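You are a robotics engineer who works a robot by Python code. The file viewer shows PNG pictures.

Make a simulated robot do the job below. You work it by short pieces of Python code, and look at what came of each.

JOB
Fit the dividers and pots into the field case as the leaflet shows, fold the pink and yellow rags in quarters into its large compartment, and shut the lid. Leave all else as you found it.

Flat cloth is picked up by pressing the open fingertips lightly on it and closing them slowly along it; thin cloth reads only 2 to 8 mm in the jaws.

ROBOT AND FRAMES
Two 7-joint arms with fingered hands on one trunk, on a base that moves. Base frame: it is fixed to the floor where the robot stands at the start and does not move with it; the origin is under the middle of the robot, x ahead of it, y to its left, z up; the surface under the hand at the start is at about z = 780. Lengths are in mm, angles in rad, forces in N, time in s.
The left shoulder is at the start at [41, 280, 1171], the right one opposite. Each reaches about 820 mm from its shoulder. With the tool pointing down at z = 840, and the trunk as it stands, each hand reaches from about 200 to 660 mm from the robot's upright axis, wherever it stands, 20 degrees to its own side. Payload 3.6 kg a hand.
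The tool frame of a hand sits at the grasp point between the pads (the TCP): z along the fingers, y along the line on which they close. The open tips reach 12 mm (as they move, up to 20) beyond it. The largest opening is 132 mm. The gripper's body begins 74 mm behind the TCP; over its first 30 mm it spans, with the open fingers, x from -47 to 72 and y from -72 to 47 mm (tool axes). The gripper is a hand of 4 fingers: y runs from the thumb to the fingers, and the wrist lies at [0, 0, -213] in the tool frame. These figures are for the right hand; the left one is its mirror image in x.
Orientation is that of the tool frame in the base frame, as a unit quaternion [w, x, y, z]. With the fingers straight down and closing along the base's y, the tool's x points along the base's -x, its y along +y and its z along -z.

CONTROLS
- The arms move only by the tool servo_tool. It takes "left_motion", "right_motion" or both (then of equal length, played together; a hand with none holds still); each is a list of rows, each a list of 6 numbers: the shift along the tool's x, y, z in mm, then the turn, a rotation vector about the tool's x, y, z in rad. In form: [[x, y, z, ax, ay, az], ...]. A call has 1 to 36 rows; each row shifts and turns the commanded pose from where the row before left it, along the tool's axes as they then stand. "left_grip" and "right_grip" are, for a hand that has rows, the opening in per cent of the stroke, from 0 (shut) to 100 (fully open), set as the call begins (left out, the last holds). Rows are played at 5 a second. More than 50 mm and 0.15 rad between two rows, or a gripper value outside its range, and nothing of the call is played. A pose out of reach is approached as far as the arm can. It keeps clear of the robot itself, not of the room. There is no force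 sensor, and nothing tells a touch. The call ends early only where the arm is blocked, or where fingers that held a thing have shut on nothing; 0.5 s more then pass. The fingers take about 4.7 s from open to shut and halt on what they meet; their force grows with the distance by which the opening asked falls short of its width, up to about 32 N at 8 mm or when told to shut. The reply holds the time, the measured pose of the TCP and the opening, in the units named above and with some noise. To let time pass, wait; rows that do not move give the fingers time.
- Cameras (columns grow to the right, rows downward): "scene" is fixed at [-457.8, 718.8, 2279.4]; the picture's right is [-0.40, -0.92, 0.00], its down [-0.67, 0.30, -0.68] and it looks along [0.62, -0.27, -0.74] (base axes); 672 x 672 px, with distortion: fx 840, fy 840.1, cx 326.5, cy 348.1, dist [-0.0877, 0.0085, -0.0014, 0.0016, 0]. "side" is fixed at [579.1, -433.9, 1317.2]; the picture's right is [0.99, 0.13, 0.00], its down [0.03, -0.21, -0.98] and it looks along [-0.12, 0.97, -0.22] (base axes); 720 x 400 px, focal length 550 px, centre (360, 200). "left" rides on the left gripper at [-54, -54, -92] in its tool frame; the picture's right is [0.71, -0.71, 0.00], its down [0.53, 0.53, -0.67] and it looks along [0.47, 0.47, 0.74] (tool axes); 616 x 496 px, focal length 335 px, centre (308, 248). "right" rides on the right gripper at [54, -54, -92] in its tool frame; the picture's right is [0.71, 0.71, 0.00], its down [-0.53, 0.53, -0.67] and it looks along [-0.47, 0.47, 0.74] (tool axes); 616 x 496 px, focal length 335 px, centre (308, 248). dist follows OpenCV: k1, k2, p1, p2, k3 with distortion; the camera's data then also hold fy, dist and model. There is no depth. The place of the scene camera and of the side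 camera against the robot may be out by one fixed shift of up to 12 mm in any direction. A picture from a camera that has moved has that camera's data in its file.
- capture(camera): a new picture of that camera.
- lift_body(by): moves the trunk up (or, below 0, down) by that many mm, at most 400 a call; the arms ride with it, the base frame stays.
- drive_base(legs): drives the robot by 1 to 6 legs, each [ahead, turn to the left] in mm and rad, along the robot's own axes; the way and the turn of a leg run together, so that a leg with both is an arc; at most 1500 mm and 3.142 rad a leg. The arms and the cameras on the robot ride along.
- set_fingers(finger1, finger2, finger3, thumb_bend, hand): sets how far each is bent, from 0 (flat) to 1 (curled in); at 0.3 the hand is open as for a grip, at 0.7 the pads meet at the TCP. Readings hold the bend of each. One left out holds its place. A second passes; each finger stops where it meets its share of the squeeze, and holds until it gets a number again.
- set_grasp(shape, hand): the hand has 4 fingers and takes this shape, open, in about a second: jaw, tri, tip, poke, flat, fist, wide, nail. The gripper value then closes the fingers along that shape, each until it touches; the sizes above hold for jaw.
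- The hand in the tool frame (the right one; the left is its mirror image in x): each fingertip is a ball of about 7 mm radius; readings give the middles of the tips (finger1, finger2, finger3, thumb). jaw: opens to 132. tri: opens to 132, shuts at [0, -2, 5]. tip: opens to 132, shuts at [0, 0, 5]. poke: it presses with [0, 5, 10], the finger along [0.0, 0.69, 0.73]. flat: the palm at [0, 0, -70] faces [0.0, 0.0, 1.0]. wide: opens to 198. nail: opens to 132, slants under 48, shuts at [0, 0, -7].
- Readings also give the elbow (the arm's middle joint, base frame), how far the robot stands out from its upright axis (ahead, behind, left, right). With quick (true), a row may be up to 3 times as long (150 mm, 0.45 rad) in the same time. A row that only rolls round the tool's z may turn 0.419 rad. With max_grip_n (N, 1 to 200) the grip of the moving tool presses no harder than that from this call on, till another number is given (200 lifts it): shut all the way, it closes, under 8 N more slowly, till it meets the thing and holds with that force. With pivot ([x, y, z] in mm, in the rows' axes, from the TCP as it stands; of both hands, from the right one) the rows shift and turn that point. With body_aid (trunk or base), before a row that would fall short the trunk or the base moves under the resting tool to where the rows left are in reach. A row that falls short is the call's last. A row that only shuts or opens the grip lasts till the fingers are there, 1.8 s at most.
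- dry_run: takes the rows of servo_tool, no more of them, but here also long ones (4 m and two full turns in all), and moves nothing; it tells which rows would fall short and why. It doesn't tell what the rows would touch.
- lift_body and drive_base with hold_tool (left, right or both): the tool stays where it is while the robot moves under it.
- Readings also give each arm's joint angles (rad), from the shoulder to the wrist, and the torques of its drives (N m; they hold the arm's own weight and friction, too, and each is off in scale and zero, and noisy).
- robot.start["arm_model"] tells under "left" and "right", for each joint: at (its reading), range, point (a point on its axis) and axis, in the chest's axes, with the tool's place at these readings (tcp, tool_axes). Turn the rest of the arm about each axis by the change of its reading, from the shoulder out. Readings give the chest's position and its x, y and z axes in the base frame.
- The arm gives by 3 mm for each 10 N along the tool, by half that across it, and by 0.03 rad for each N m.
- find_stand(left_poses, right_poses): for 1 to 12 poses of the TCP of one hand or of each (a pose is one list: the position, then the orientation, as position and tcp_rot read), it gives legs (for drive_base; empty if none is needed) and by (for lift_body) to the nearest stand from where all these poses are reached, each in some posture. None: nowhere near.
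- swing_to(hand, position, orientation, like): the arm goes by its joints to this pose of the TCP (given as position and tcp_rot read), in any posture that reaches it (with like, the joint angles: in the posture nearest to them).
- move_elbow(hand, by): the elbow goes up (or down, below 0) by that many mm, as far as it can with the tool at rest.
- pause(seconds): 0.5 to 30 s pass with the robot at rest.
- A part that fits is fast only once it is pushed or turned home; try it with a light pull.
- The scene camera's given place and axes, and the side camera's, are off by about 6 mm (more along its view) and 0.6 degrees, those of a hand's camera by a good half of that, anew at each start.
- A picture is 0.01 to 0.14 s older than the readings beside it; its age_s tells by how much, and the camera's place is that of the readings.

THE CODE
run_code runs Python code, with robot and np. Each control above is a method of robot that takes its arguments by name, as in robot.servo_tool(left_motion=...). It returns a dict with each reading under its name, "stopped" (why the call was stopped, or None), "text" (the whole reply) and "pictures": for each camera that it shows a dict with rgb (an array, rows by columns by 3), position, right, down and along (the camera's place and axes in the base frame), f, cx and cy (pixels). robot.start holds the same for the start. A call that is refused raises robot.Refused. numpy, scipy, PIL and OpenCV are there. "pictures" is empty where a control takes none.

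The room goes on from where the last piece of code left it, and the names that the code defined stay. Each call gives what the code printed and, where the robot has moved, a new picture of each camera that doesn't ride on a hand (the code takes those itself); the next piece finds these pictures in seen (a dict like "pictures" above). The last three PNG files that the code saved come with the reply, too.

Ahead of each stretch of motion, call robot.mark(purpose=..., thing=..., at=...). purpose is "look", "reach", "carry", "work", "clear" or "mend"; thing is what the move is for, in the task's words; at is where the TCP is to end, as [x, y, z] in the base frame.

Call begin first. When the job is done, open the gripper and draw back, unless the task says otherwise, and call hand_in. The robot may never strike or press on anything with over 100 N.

Request:
begin()

```text
The code runs in /workdir/runs/start0.
time_s: 0.0
left_position: [385.8, 435.5, 1046.4]
left_tcp_rot: [0.003, -0.002, 1.0, 0.004]
left_gripper_width: 131.9
left_shape: jaw
left_bend: [0.3, 0.3, 0.3, 0.3]
left_fingertips: [[-72.6, 0.1, 5.2], [0.1, 72.4, 5.0], [73.0, 0.2, 5.2], [-0.1, -72.6, 5.6]]
left_joint angles: [0.897, 1.593, -0.62, 1.946, -1.393, 1.719, -0.948]
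left_joint torques: [7.57, 8.24, 4.61, -0.53, 0.05, -0.05, 0.07]
left_elbow: [135.8, 576.0, 1213.0]
right_position: [347.3, 69.1, 1071.1]
right_tcp_rot: [0.0, -0.003, 1.0, 0.004]
right_gripper_width: 131.9
right_shape: jaw
right_bend: [0.3, 0.3, 0.3, 0.3]
right_fingertips: [[71.5, -0.6, 5.2], [0.0, 71.6, 4.8], [-71.9, 0.1, 4.6], [0.7, -73.0, 4.6]]
right_joint angles: [1.801, 0.281, -1.152, 1.566, 1.761, -1.672, 0.098]
right_joint torques: [9.32, 3.31, 4.61, -0.69, 0.07, 0.02, 0.16]
right_elbow: [347.0, -220.1, 1249.1]
trunk travel left (down, up): [-440.0, 236.0]
robot x, y, heading: [2.0, -2.5, -0.003]
stands out: [460.0, 250.0, 640.0, 350.0]
chest position: [6.1, 0.0, 1162.7]
chest axes: [[0.9997, 0.0, -0.0246], [0.0, 1.0, -0.0001], [0.0246, 0.0001, 0.9997]]
at 0 s; pictures: scene, side
```

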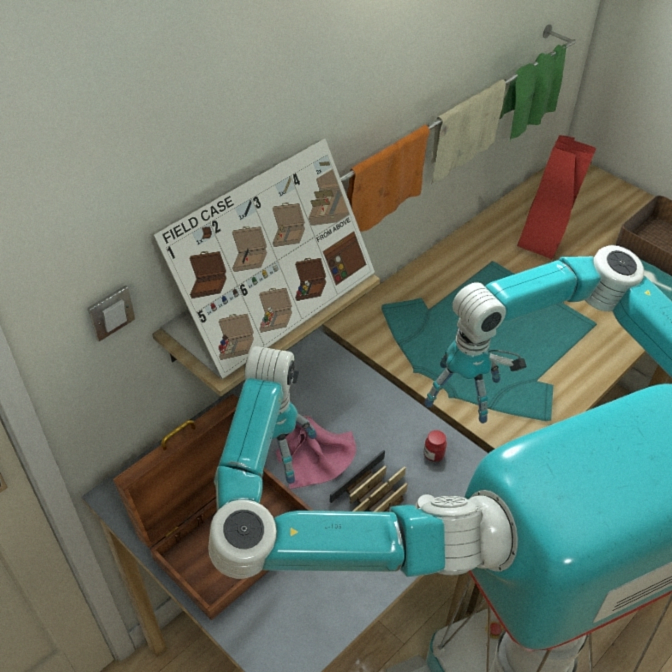

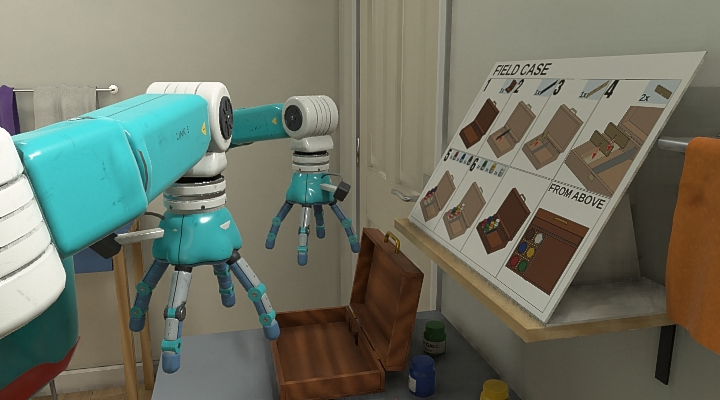

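```python
from PIL import Image
import cv2, json
print(robot.start.keys())
print(robot.start['arm_model'])
pics={}
for c in ['left','right','scene','side']:
    r=robot.capture(camera=c)
    p=r['pictures'][c]; pics[c]=p
    print(c,{k:v for k,v in p.items() if k!='rgb'})
def save(name,rgb,box=None,s=1):
    im=Image.fromarray(np.asarray(rgb).astype(np.uint8))
    if box is not None: im=im.crop(box)
    if s!=1: im=im.resize((int(im.width*s),int(im.height*s)),Image.LANCZOS)
    im.save(name)
save('l.png',pics['left']['rgb'],s=2)
save('r.png',pics['right']['rgb'],s=2)
save('leaf.png',pics['scene']['rgb'],(140,130,400,390),5)
```

```text
dict_keys(['stopped', 'text', 'time_s', 'left_position', 'left_tcp_rot', 'left_gripper_width', 'left_shape', 'left_bend', 'left_fingertips', 'left_joint angles', 'left_joint torques', 'left_elbow', 'right_position', 'right_tcp_rot', 'right_gripper_width', 'right_shape', 'right_bend', 'right_fingertips', 'right_joint angles', 'right_joint torques', 'right_elbow', 'trunk travel left (down, up)', 'robot x, y, heading', 'stands out', 'chest position', 'chest axes', 'pictures', 'arm_model'])
{'left': {'at': [0.89658, 1.59436, -0.61889, 1.94639, -1.39277, 1.71915, -0.94702], 'range': [[-1.15192, 2.96706], [-0.40143, 2.56563], [-2.56563, 2.56563], [0.03491, 2.51327], [-2.86234, 2.86234], [-2.00713, 2.00713], [-3.00197, 3.00197]], 'point': [[19.0, 214.5, 1.5], [34.7, 280.3, 8.7], [54.7, 371.0, 20.1], [128.8, 575.9, 53.4], [218.4, 546.6, 74.7], [375.1, 433.9, 107.7], [376.8, 434.2, 52.7]], 'axis': [[0.0002, -0.9553, -0.2956], [0.6237, -0.2309, 0.7468], [-0.2131, -0.9694, -0.1218], [0.2508, 0.0662, -0.9658], [-0.8002, 0.5756, -0.1684], [0.5805, 0.8139, 0.0231], [-0.0304, -0.0067, 0.9995]], 'slides': [False, False, False, False, False, False, False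], 'tcp': [381.6, 435.3, -105.1], 'tool_axes': [[-0.9995, -0.0038, -0.0305], [-0.004, 1.0, 0.0066], [0.0304, 0.0067, -0.9995]]}, 'right': {'at': [1.80153, 0.281, -1.15244, 1.56539, 1.76086, -1.6715, 0.09739], 'range': [[-1.15192, 2.96706], [-0.40143, 2.56563], [-2.56563, 2.56563], [0.03491, 2.51327], [-2.86234, 2.86234], [-2.00713, 2.00713], [-3.00197, 3.00197]], 'point': [[19.0, -214.7, 1.5], [38.6, -275.4, 25.1], [129.7, -267.4, 45.1], [339.0, -219.8, 94.8], [357.8, -126.3, 110.7], [337.3, 67.3, 131.3], [338.6, 67.7, 76.3]], 'axis': [[-0.0002, -0.9554, 0.2955], [0.2294, -0.2876, -0.9299], [0.9732, 0.0857, 0.2136], [-0.2022, -0.1247, 0.9714], [-0.1046, 0.9889, 0.1052], [0.9944, 0.1025, 0.0258], [0.0251, 0.0074, -0.9997]], 'slides': [False, False, False, False, False, False, False], 'tcp': [342.6, 68.9, -81.6], 'tool_axes': [[-0.9997, -0.0053, -0.0252], [-0.0055, 1.0, 0.0072], [0.0251, 0.0074, -0.9997]]}}
left {'position': array([ 440.5,  380.7, 1138.5]), 'right': array([-0.705 , -0.7091, -0.0085]), 'down': array([-0.5307,  0.5195,  0.6697]), 'along': array([-0.4705,  0.4767, -0.7426]), 'f': 335.2, 'cx': 308.0, 'cy': 248.0, 'age_s': 0.067}
right {'position': array([ 293.8,   14.4, 1162.9]), 'right': array([-0.7105,  0.7037,  0.0064]), 'down': array([0.5241, 0.523 , 0.6721]), 'along': array([ 0.4697,  0.4808, -0.7404]), 'f': 335.2, 'cx': 308.0, 'cy': 248.0, 'age_s': 0.088}
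scene {'position': array([-457.8,  718.8, 2279.4]), 'right': array([-0.4021, -0.9156,  0.    ]), 'down': array([-0.6744,  0.2961, -0.6764]), 'along': array([ 0.6193, -0.272 , -0.7365]), 'f': 840.0, 'cx': 326.5, 'cy': 348.1, 'fy': 840.1, 'dist': array([-0.0877,  0.0085, -0.0014,  0.0016,  0.    ]), 'model': 'radial', 'age_s': 0.101}
side {'position': array([ 579.1, -433.9, 1317.2]), 'right': array([0.9918, 0.1277, 0.    ]), 'down': array([ 0.0276, -0.2144, -0.9764]), 'along': array([-0.1247,  0.9684, -0.2161]), 'f': 549.5, 'cx': 360.0, 'cy': 200.0, 'age_s': 0.074}
at 0 s; pictures: l.png, r.png, leaf.png
```

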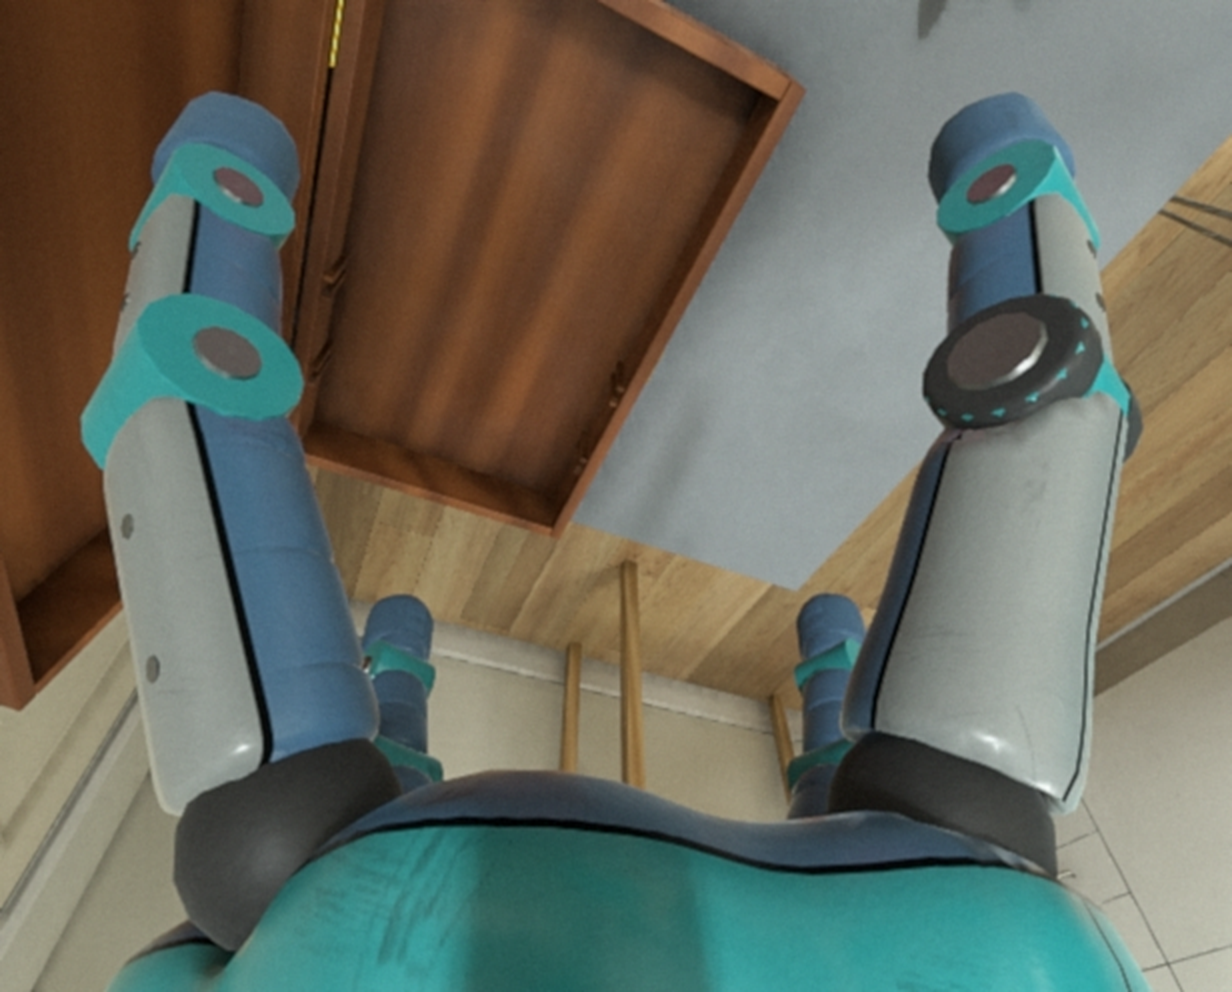

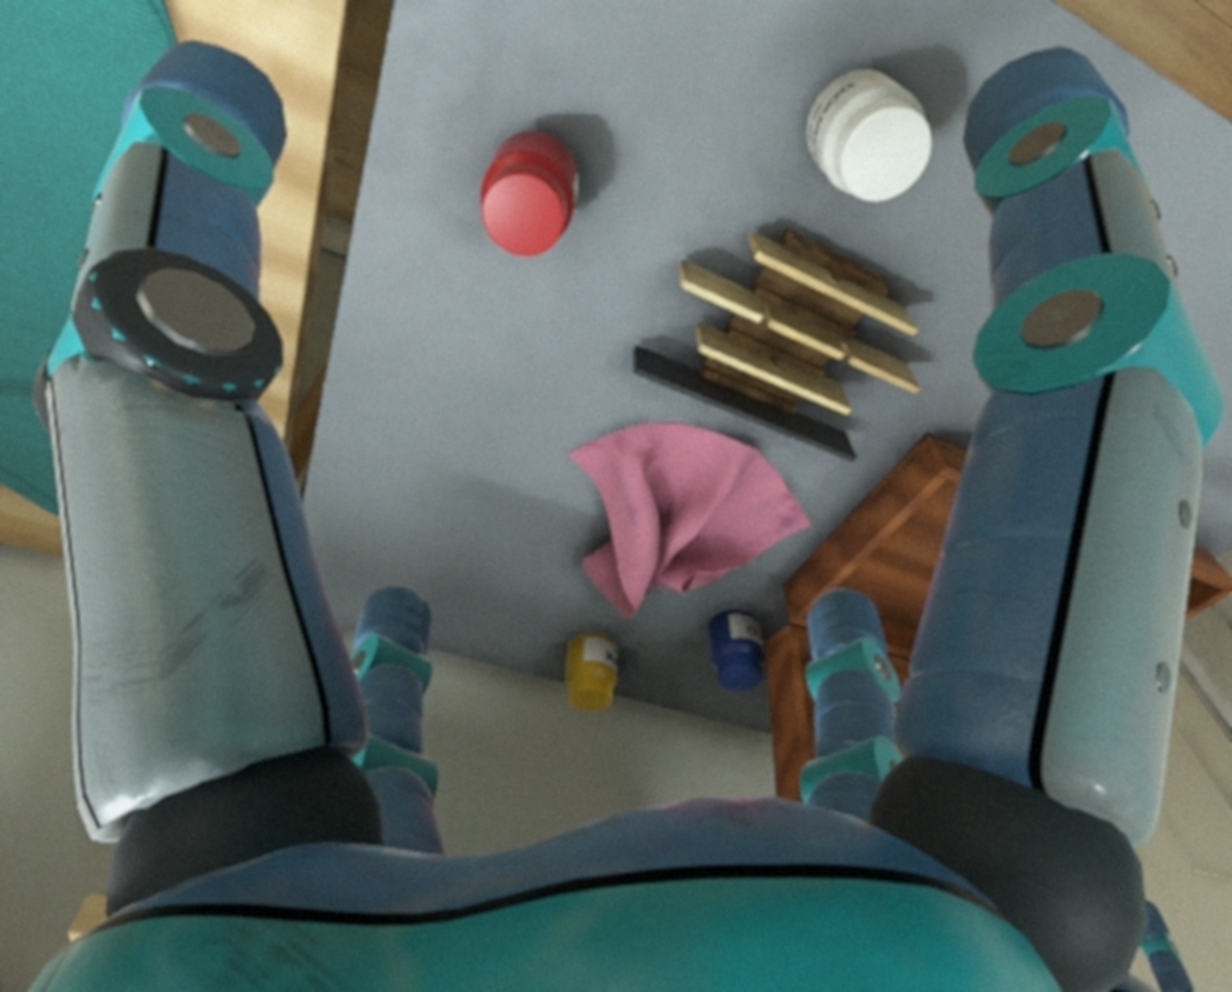

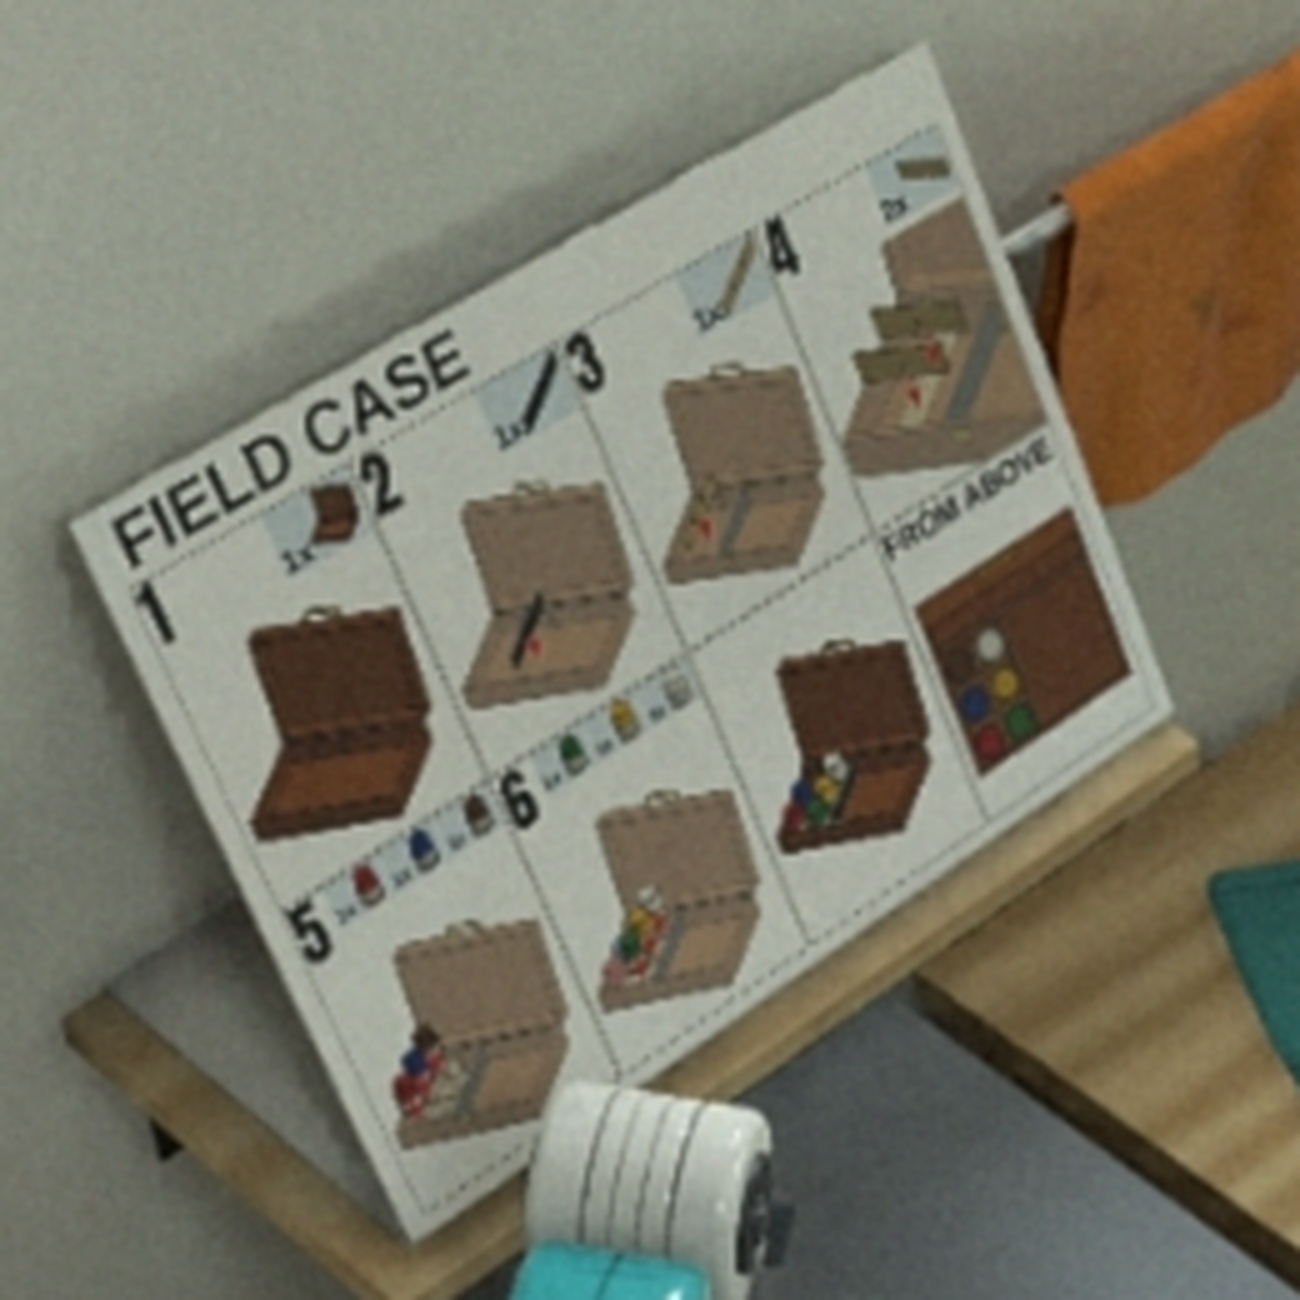

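```python
def cap(c,n=4):
    acc=None;ps=[]
    for i in range(n):
        p=robot.capture(camera=c)['pictures'][c]; ps.append(p)
        a=p['rgb'].astype(np.float32)
        acc=a if acc is None else acc+a
    q=dict(ps[-1]); q['rgb']=np.clip(acc/n+0.5,0,255).astype(np.uint8)
    for k in ['position','right','down','along']: q[k]=np.mean([p[k] for p in ps],0)
    return q
S0=cap('scene',12); D0=cap('side',12); L0=cap('left',6); R0=cap('right',6)
def rect(rgb,pts,W,H):
    M=cv2.getPerspectiveTransform(np.float32(pts),np.float32([[0,0],[W,0],[W,H],[0,H]]))
    return cv2.warpPerspective(rgb,M,(W,H),flags=cv2.INTER_CUBIC)
save('a.png',rect(S0['rgb'],[[154,234],[325,138],[375,272],[222,378]],1500,1000))
save('b.png',rect(D0['rgb'],[[496,62],[706,50],[544,322],[409,216]],1500,1000))
save('c.png',S0['rgb'],None,2)
print(robot.capture(camera='side')['time_s'])
```

```text
Traceback (most recent call last):
  File "code2", line 18, in <module>
    print(robot.capture(camera='side')['time_s'])
          ~~~~~~~~~~~~~~~~~~~~~~~~~~~~^^^^^^^^^^
KeyError: 'time_s'
at 0 s; pictures: a.png, b.png, c.png
```

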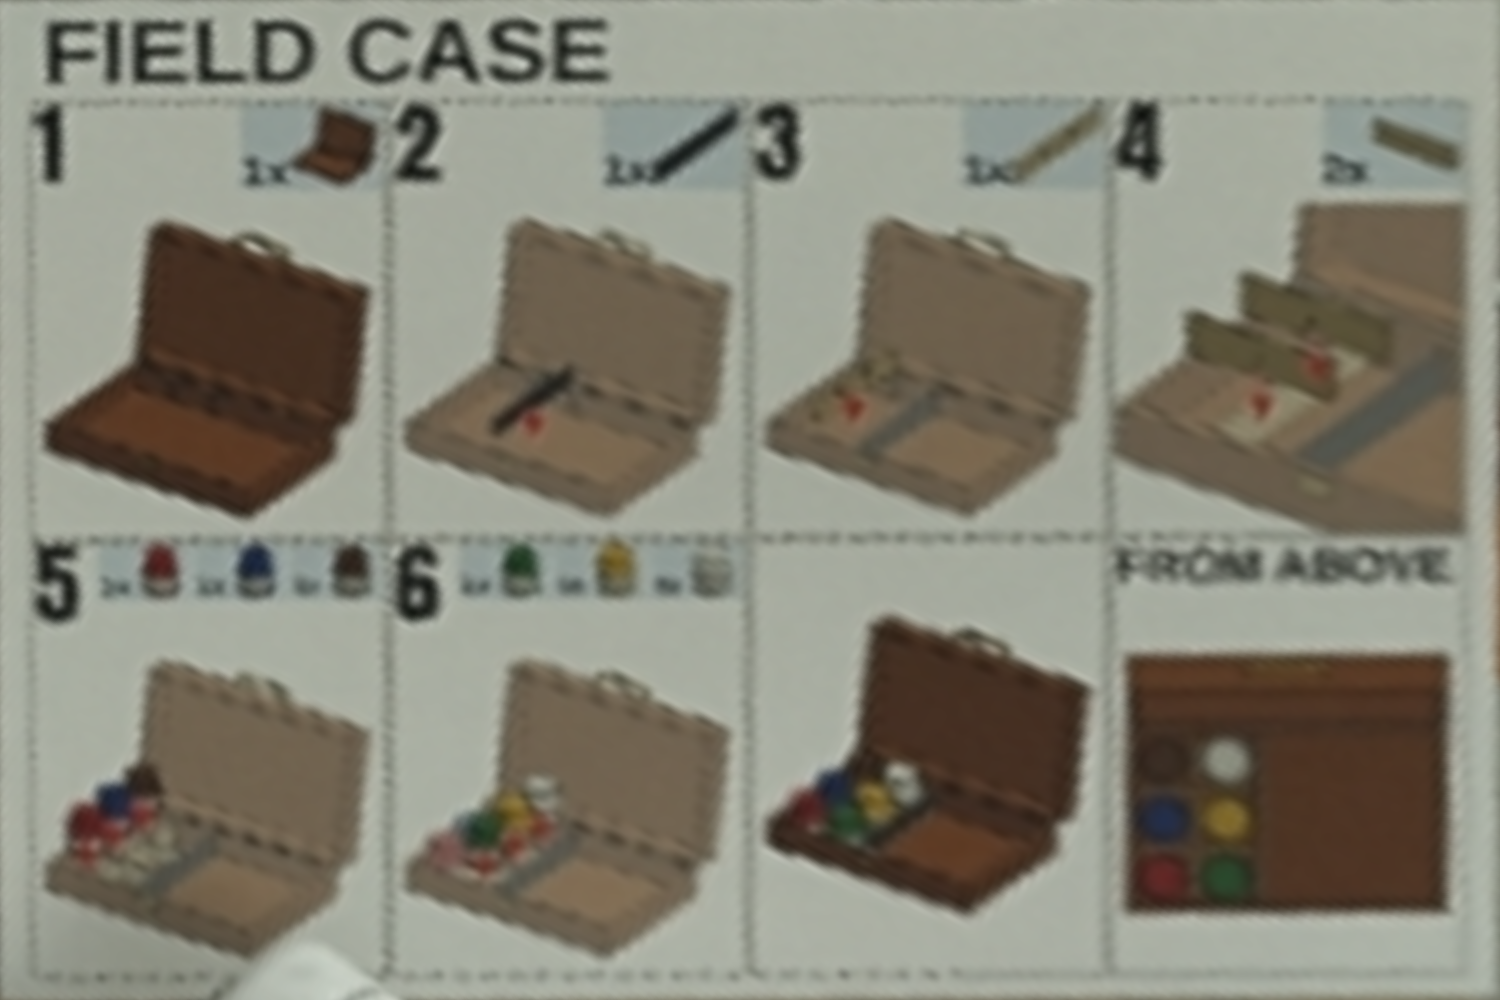

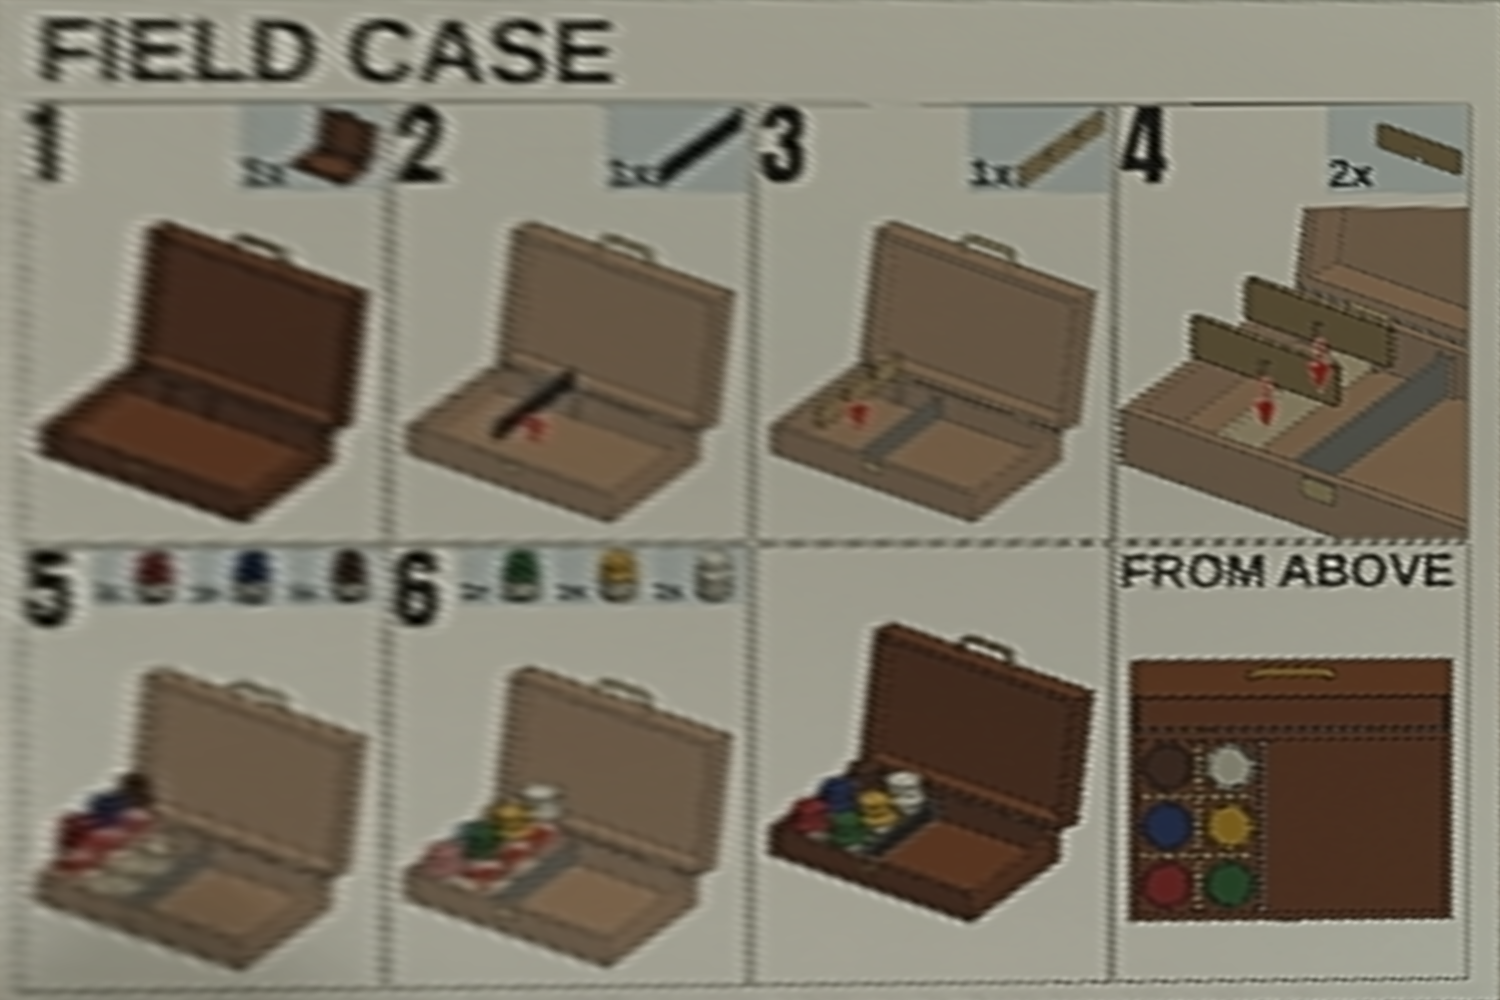

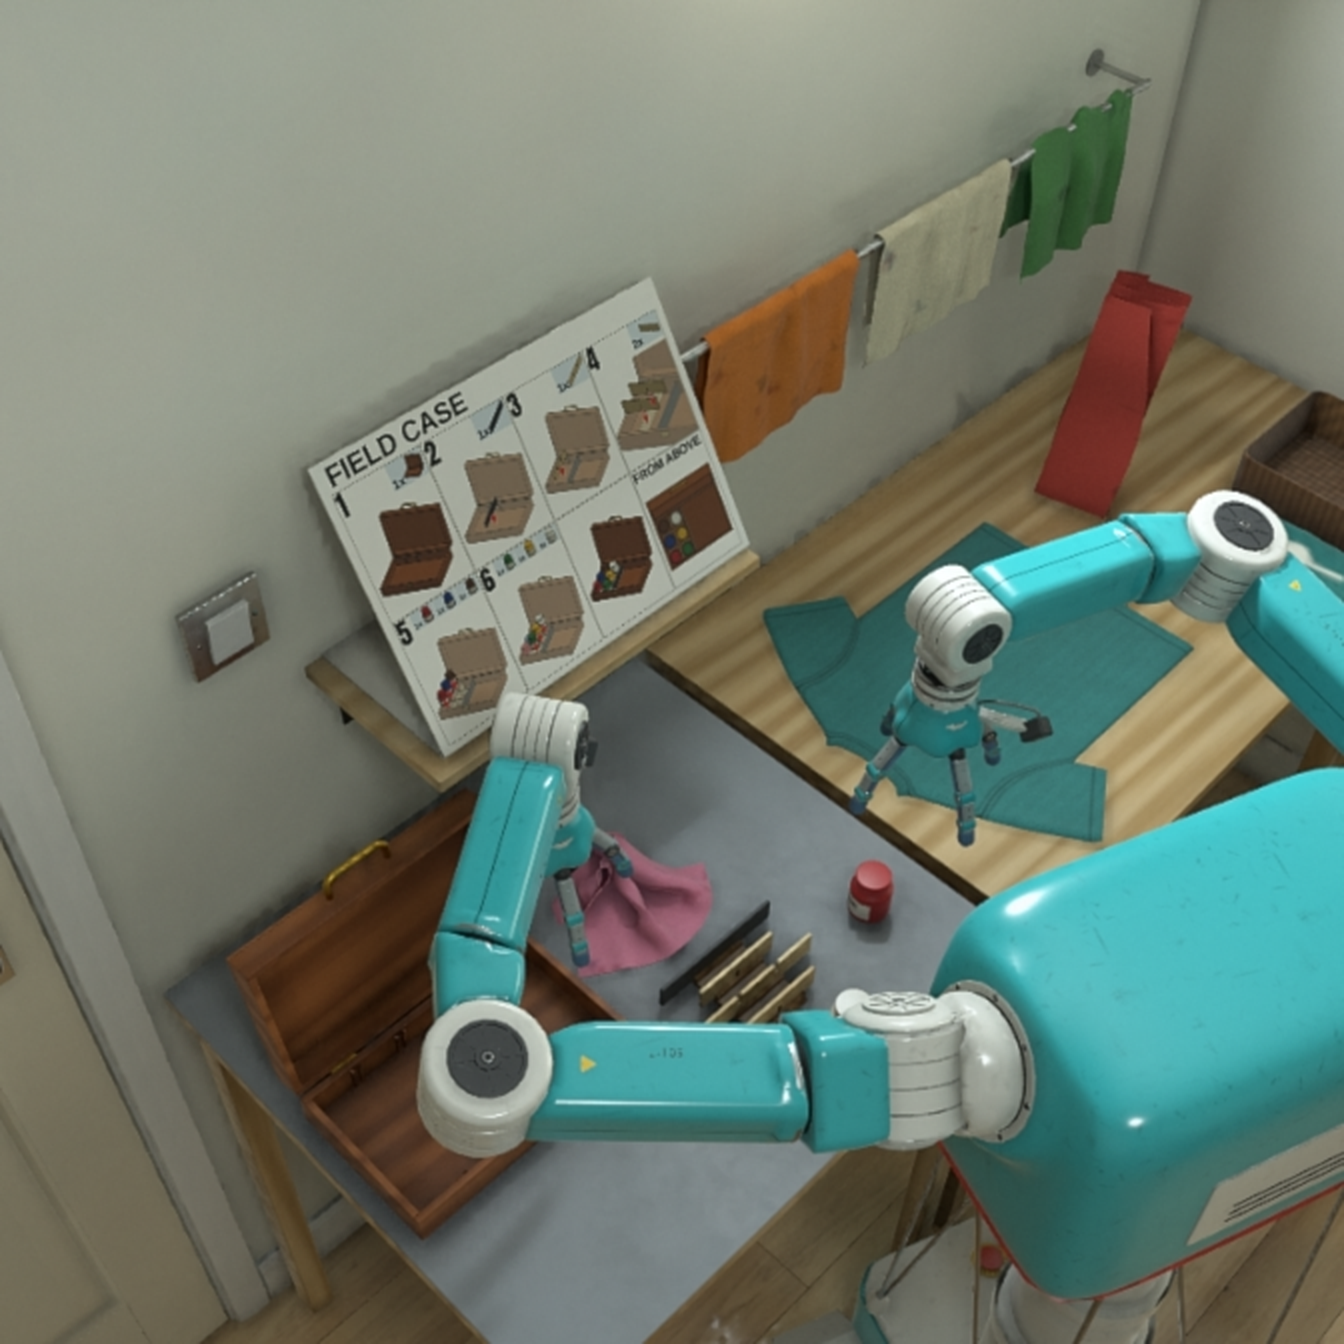

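```python
save('a.png',D0['rgb'],None,2.2)
save('b.png',S0['rgb'],(400,0,672,330),4)
save('c.png',D0['rgb'],(240,200,560,400),5)
```

```text
at 0 s; pictures: a.png, b.png, c.png
```

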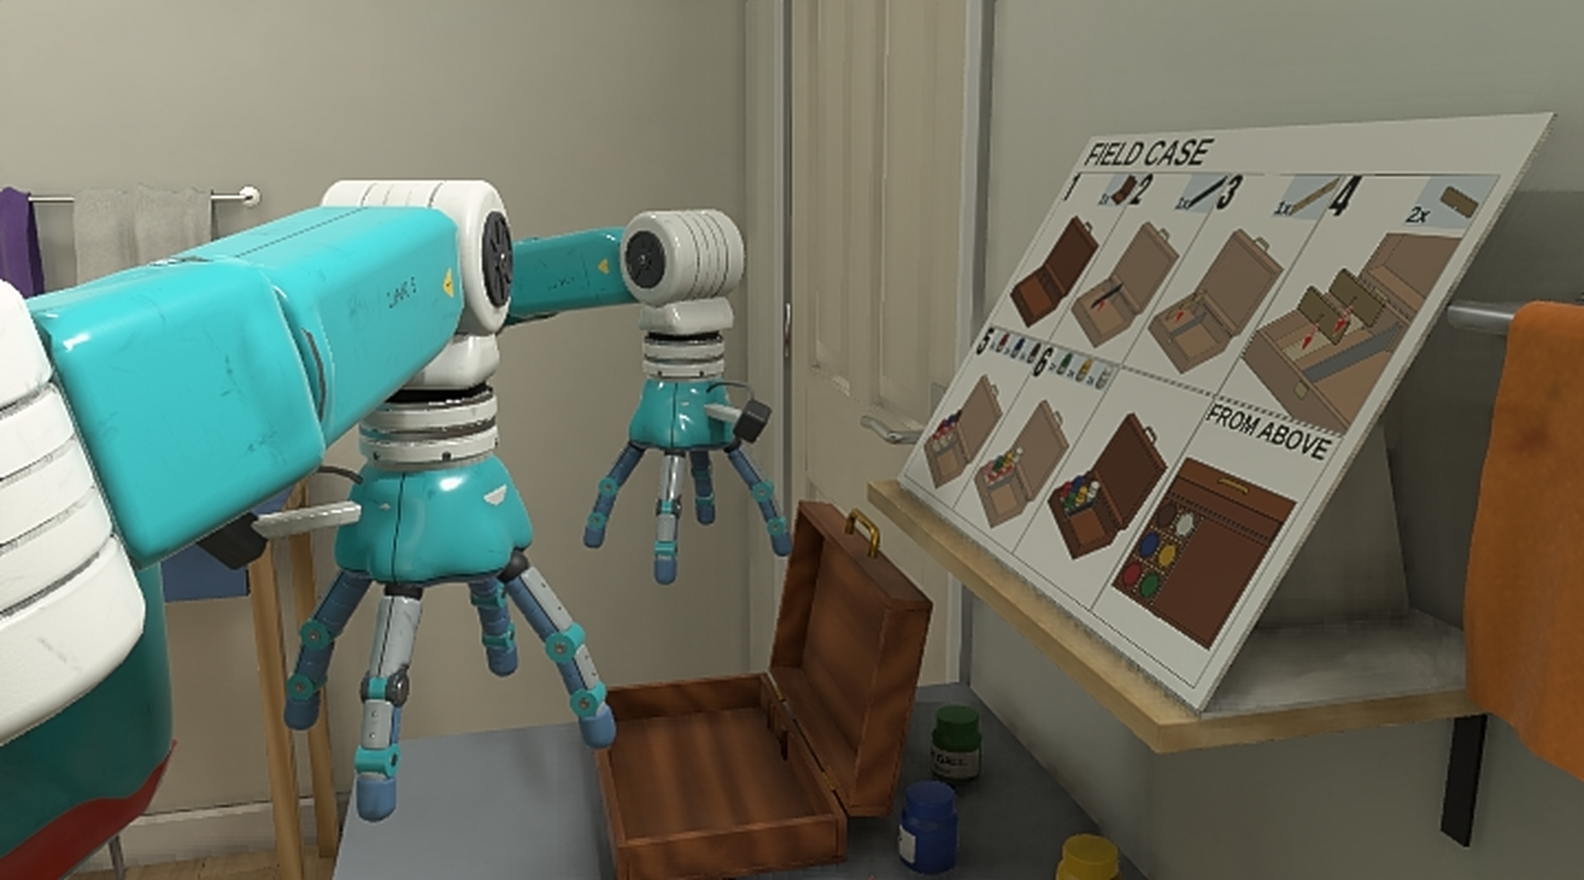

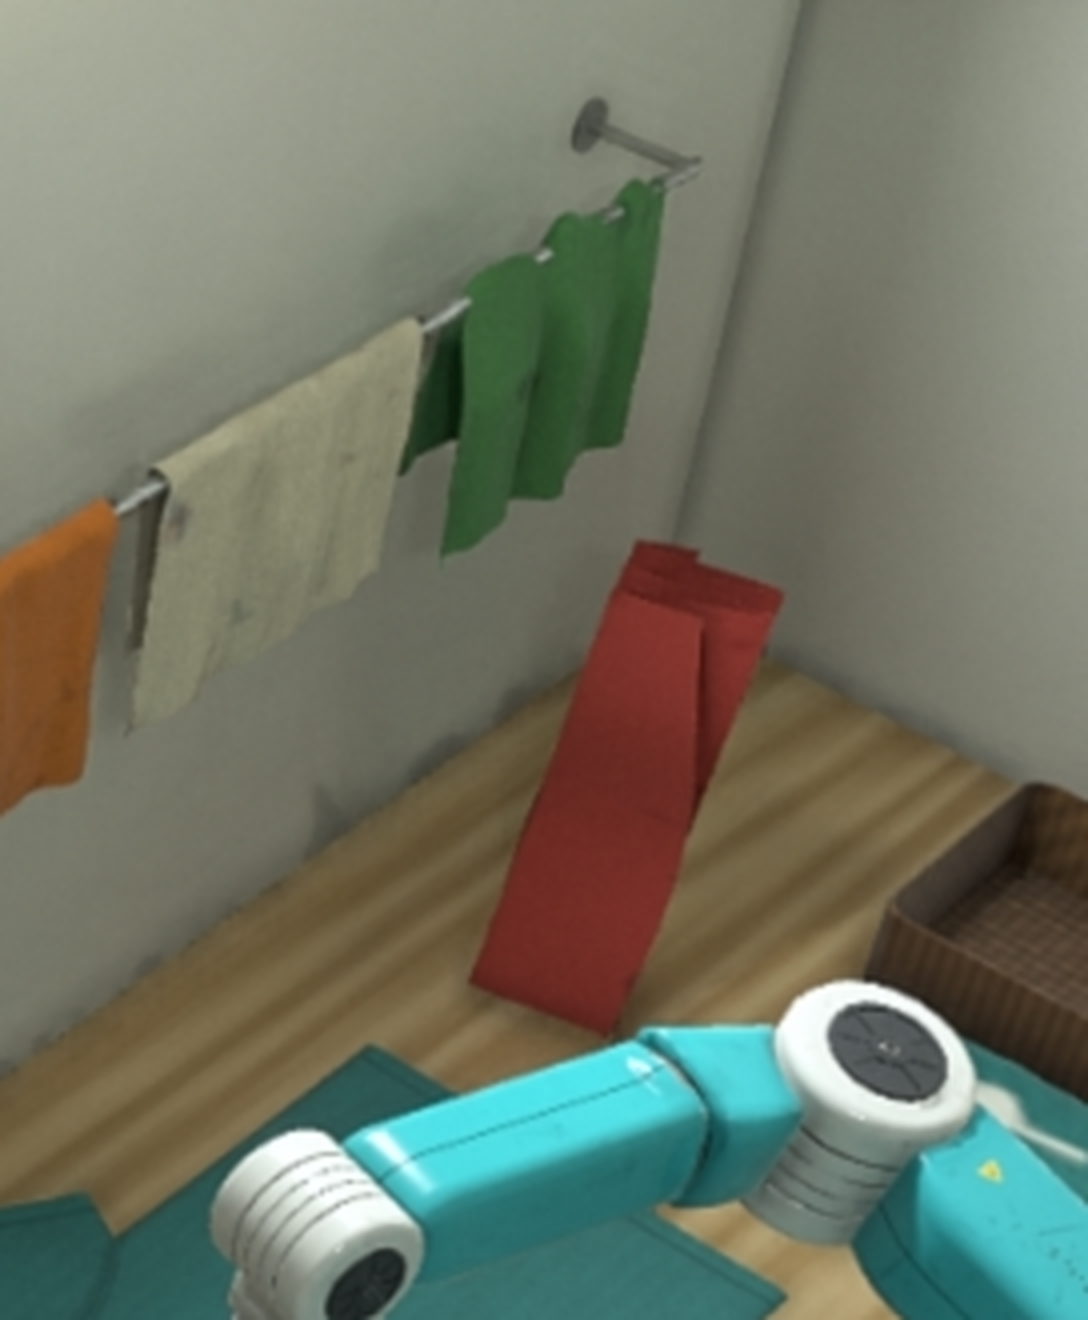

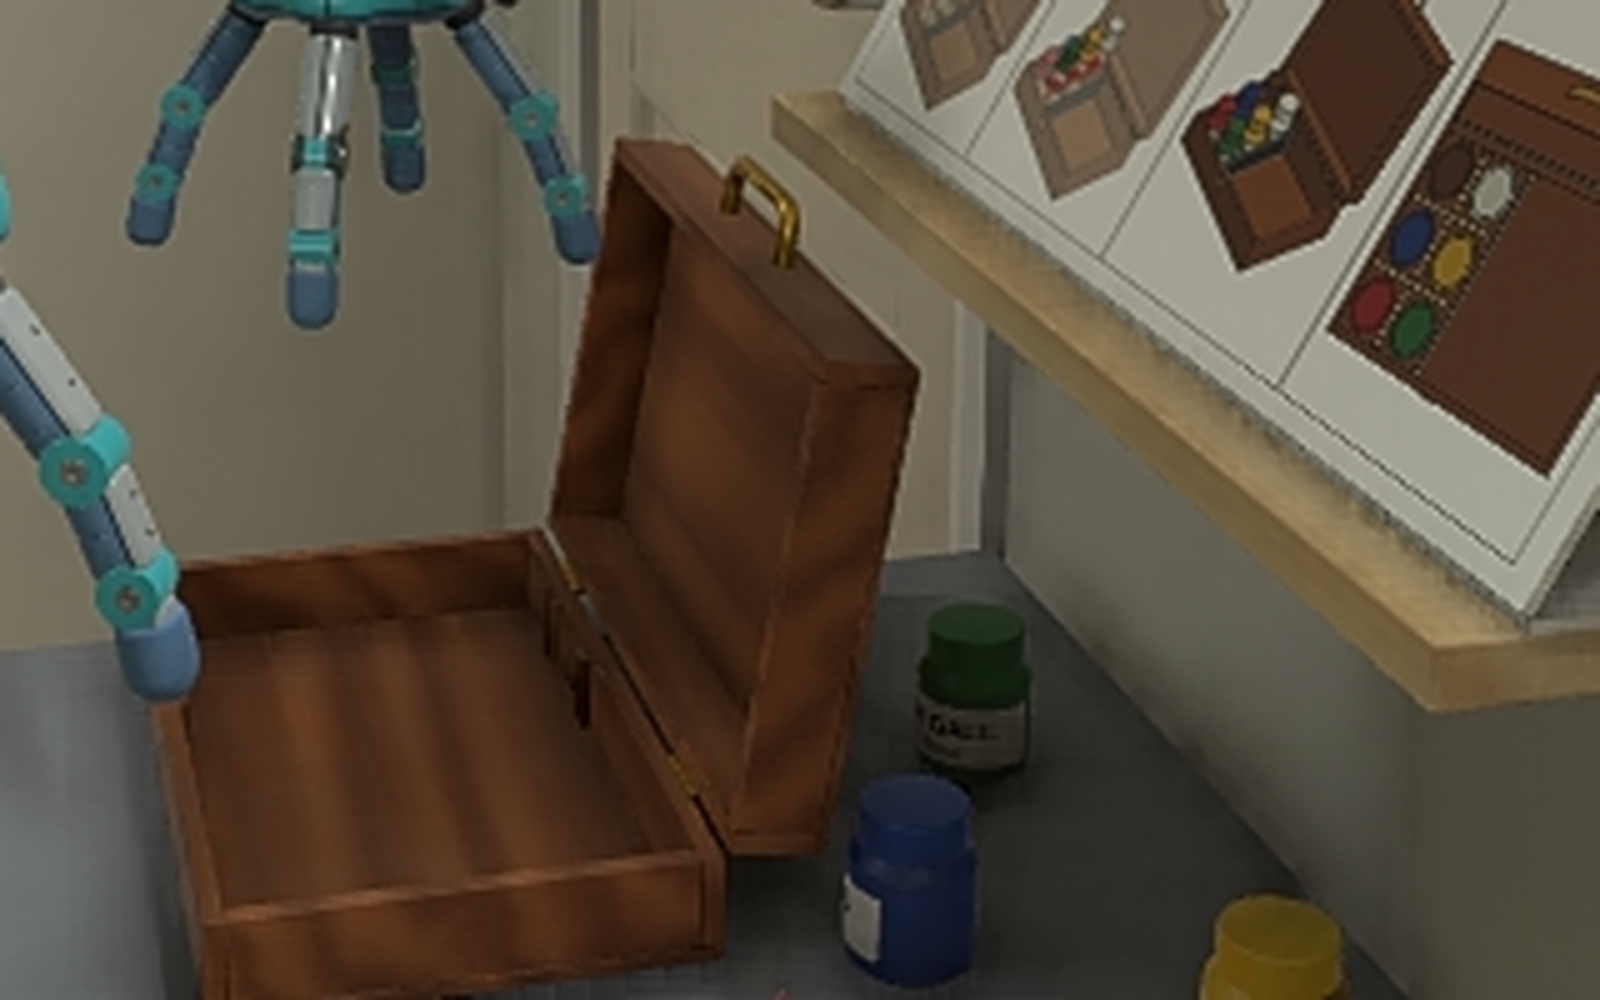

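```python
from scipy.spatial.transform import Rotation as Rot
np.set_printoptions(precision=1,suppress=True,linewidth=160)
def Rc(p): return np.array([p['right'],p['down'],p['along']],float)
def proj(p,X):
    X=np.asarray(X,float); c=(X-p['position'])@Rc(p).T
    x=c[...,0]/c[...,2]; y=c[...,1]/c[...,2]
    if 'dist' in p:
        k1,k2,p1,p2,k3=p['dist']; r2=x*x+y*y; f=1+k1*r2+k2*r2*r2
        x,y=x*f+2*p1*x*y+p2*(r2+2*x*x), y*f+p1*(r2+2*y*y)+2*p2*x*y
    uv=np.stack([p['f']*x+p['cx'],p.get('fy',p['f'])*y+p['cy']],-1)
    uv[c[...,2]<1]=-1e4
    return uv
def ray(p,u,v):
    x=(u-p['cx'])/p['f']; y=(v-p['cy'])/p.get('fy',p['f'])
    if 'dist' in p:
        K=np.array([[p['f'],0,p['cx']],[0,p['fy'],p['cy']],[0,0,1]])
        x,y=cv2.undistortPoints(np.array([[[u,v]]],float),K,np.array(p['dist']))[0,0]
    d=np.array([x,y,1])@Rc(p); return d/np.linalg.norm(d)
def onz(p,u,v,z):
    d=ray(p,u,v); return p['position']+d*(z-p['position'][2])/d[2]
def tri(*obs):
    A=np.zeros((3,3));b=np.zeros(3)
    for p,u,v in obs:
        d=ray(p,u,v);M=np.eye(3)-np.outer(d,d);A+=M;b+=M@p['position']
    X=np.linalg.solve(A,b)
    return X,[round(float(np.linalg.norm(np.cross(X-p['position'],ray(p,u,v)))),1) for p,u,v in obs]
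def ortho(p,z,xr,yr,s=2,grid=50):
    # image: up = +x, left = +y
    xs=np.arange(xr[1],xr[0],-1/s); ys=np.arange(yr[1],yr[0],-1/s)
    X=np.stack(np.broadcast_arrays(xs[:,None],ys[None,:],np.full((1,1),z)),-1)
    uv=proj(p,X).astype(np.float32)-0.5
    im=cv2.remap(p['rgb'],uv[...,0],uv[...,1],cv2.INTER_CUBIC)
    if grid:
        ov=im.copy()
        for x in range(int(np.ceil(xr[0]/grid)*grid),int(xr[1])+1,grid):
            r=int(round((xr[1]-x)*s)); cv2.line(ov,(0,r),(im.shape[1],r),(255,255,255),1)
        for y in range(int(np.ceil(yr[0]/grid)*grid),int(yr[1])+1,grid):
            c=int(round((yr[1]-y)*s)); cv2.line(ov,(c,0),(c,im.shape[0]),(255,255,255),1)
        im=cv2.addWeighted(im,0.7,ov,0.3,0)
        for x in range(int(np.ceil(xr[0]/grid)*grid),int(xr[1])+1,grid):
            r=int(round((xr[1]-x)*s)); cv2.putText(im,str(x),(2,r-2),0,0.45,(255,255,0),1)
        for y in range(int(np.ceil(yr[0]/grid)*grid),int(yr[1])+1,grid):
            c=int(round((yr[1]-y)*s)); cv2.putText(im,str(y),(c+2,12),0,0.45,(255,255,0),1)
    return im
save('a.png',ortho(S0,780,(100,900),(-100,900),1.4))
save('b.png',ortho(R0,780,(100,900),(-100,900),1.4))
save('c.png',ortho(L0,780,(100,900),(-100,900),1.4))
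```

```text
at 0 s; pictures: a.png, b.png, c.png
```

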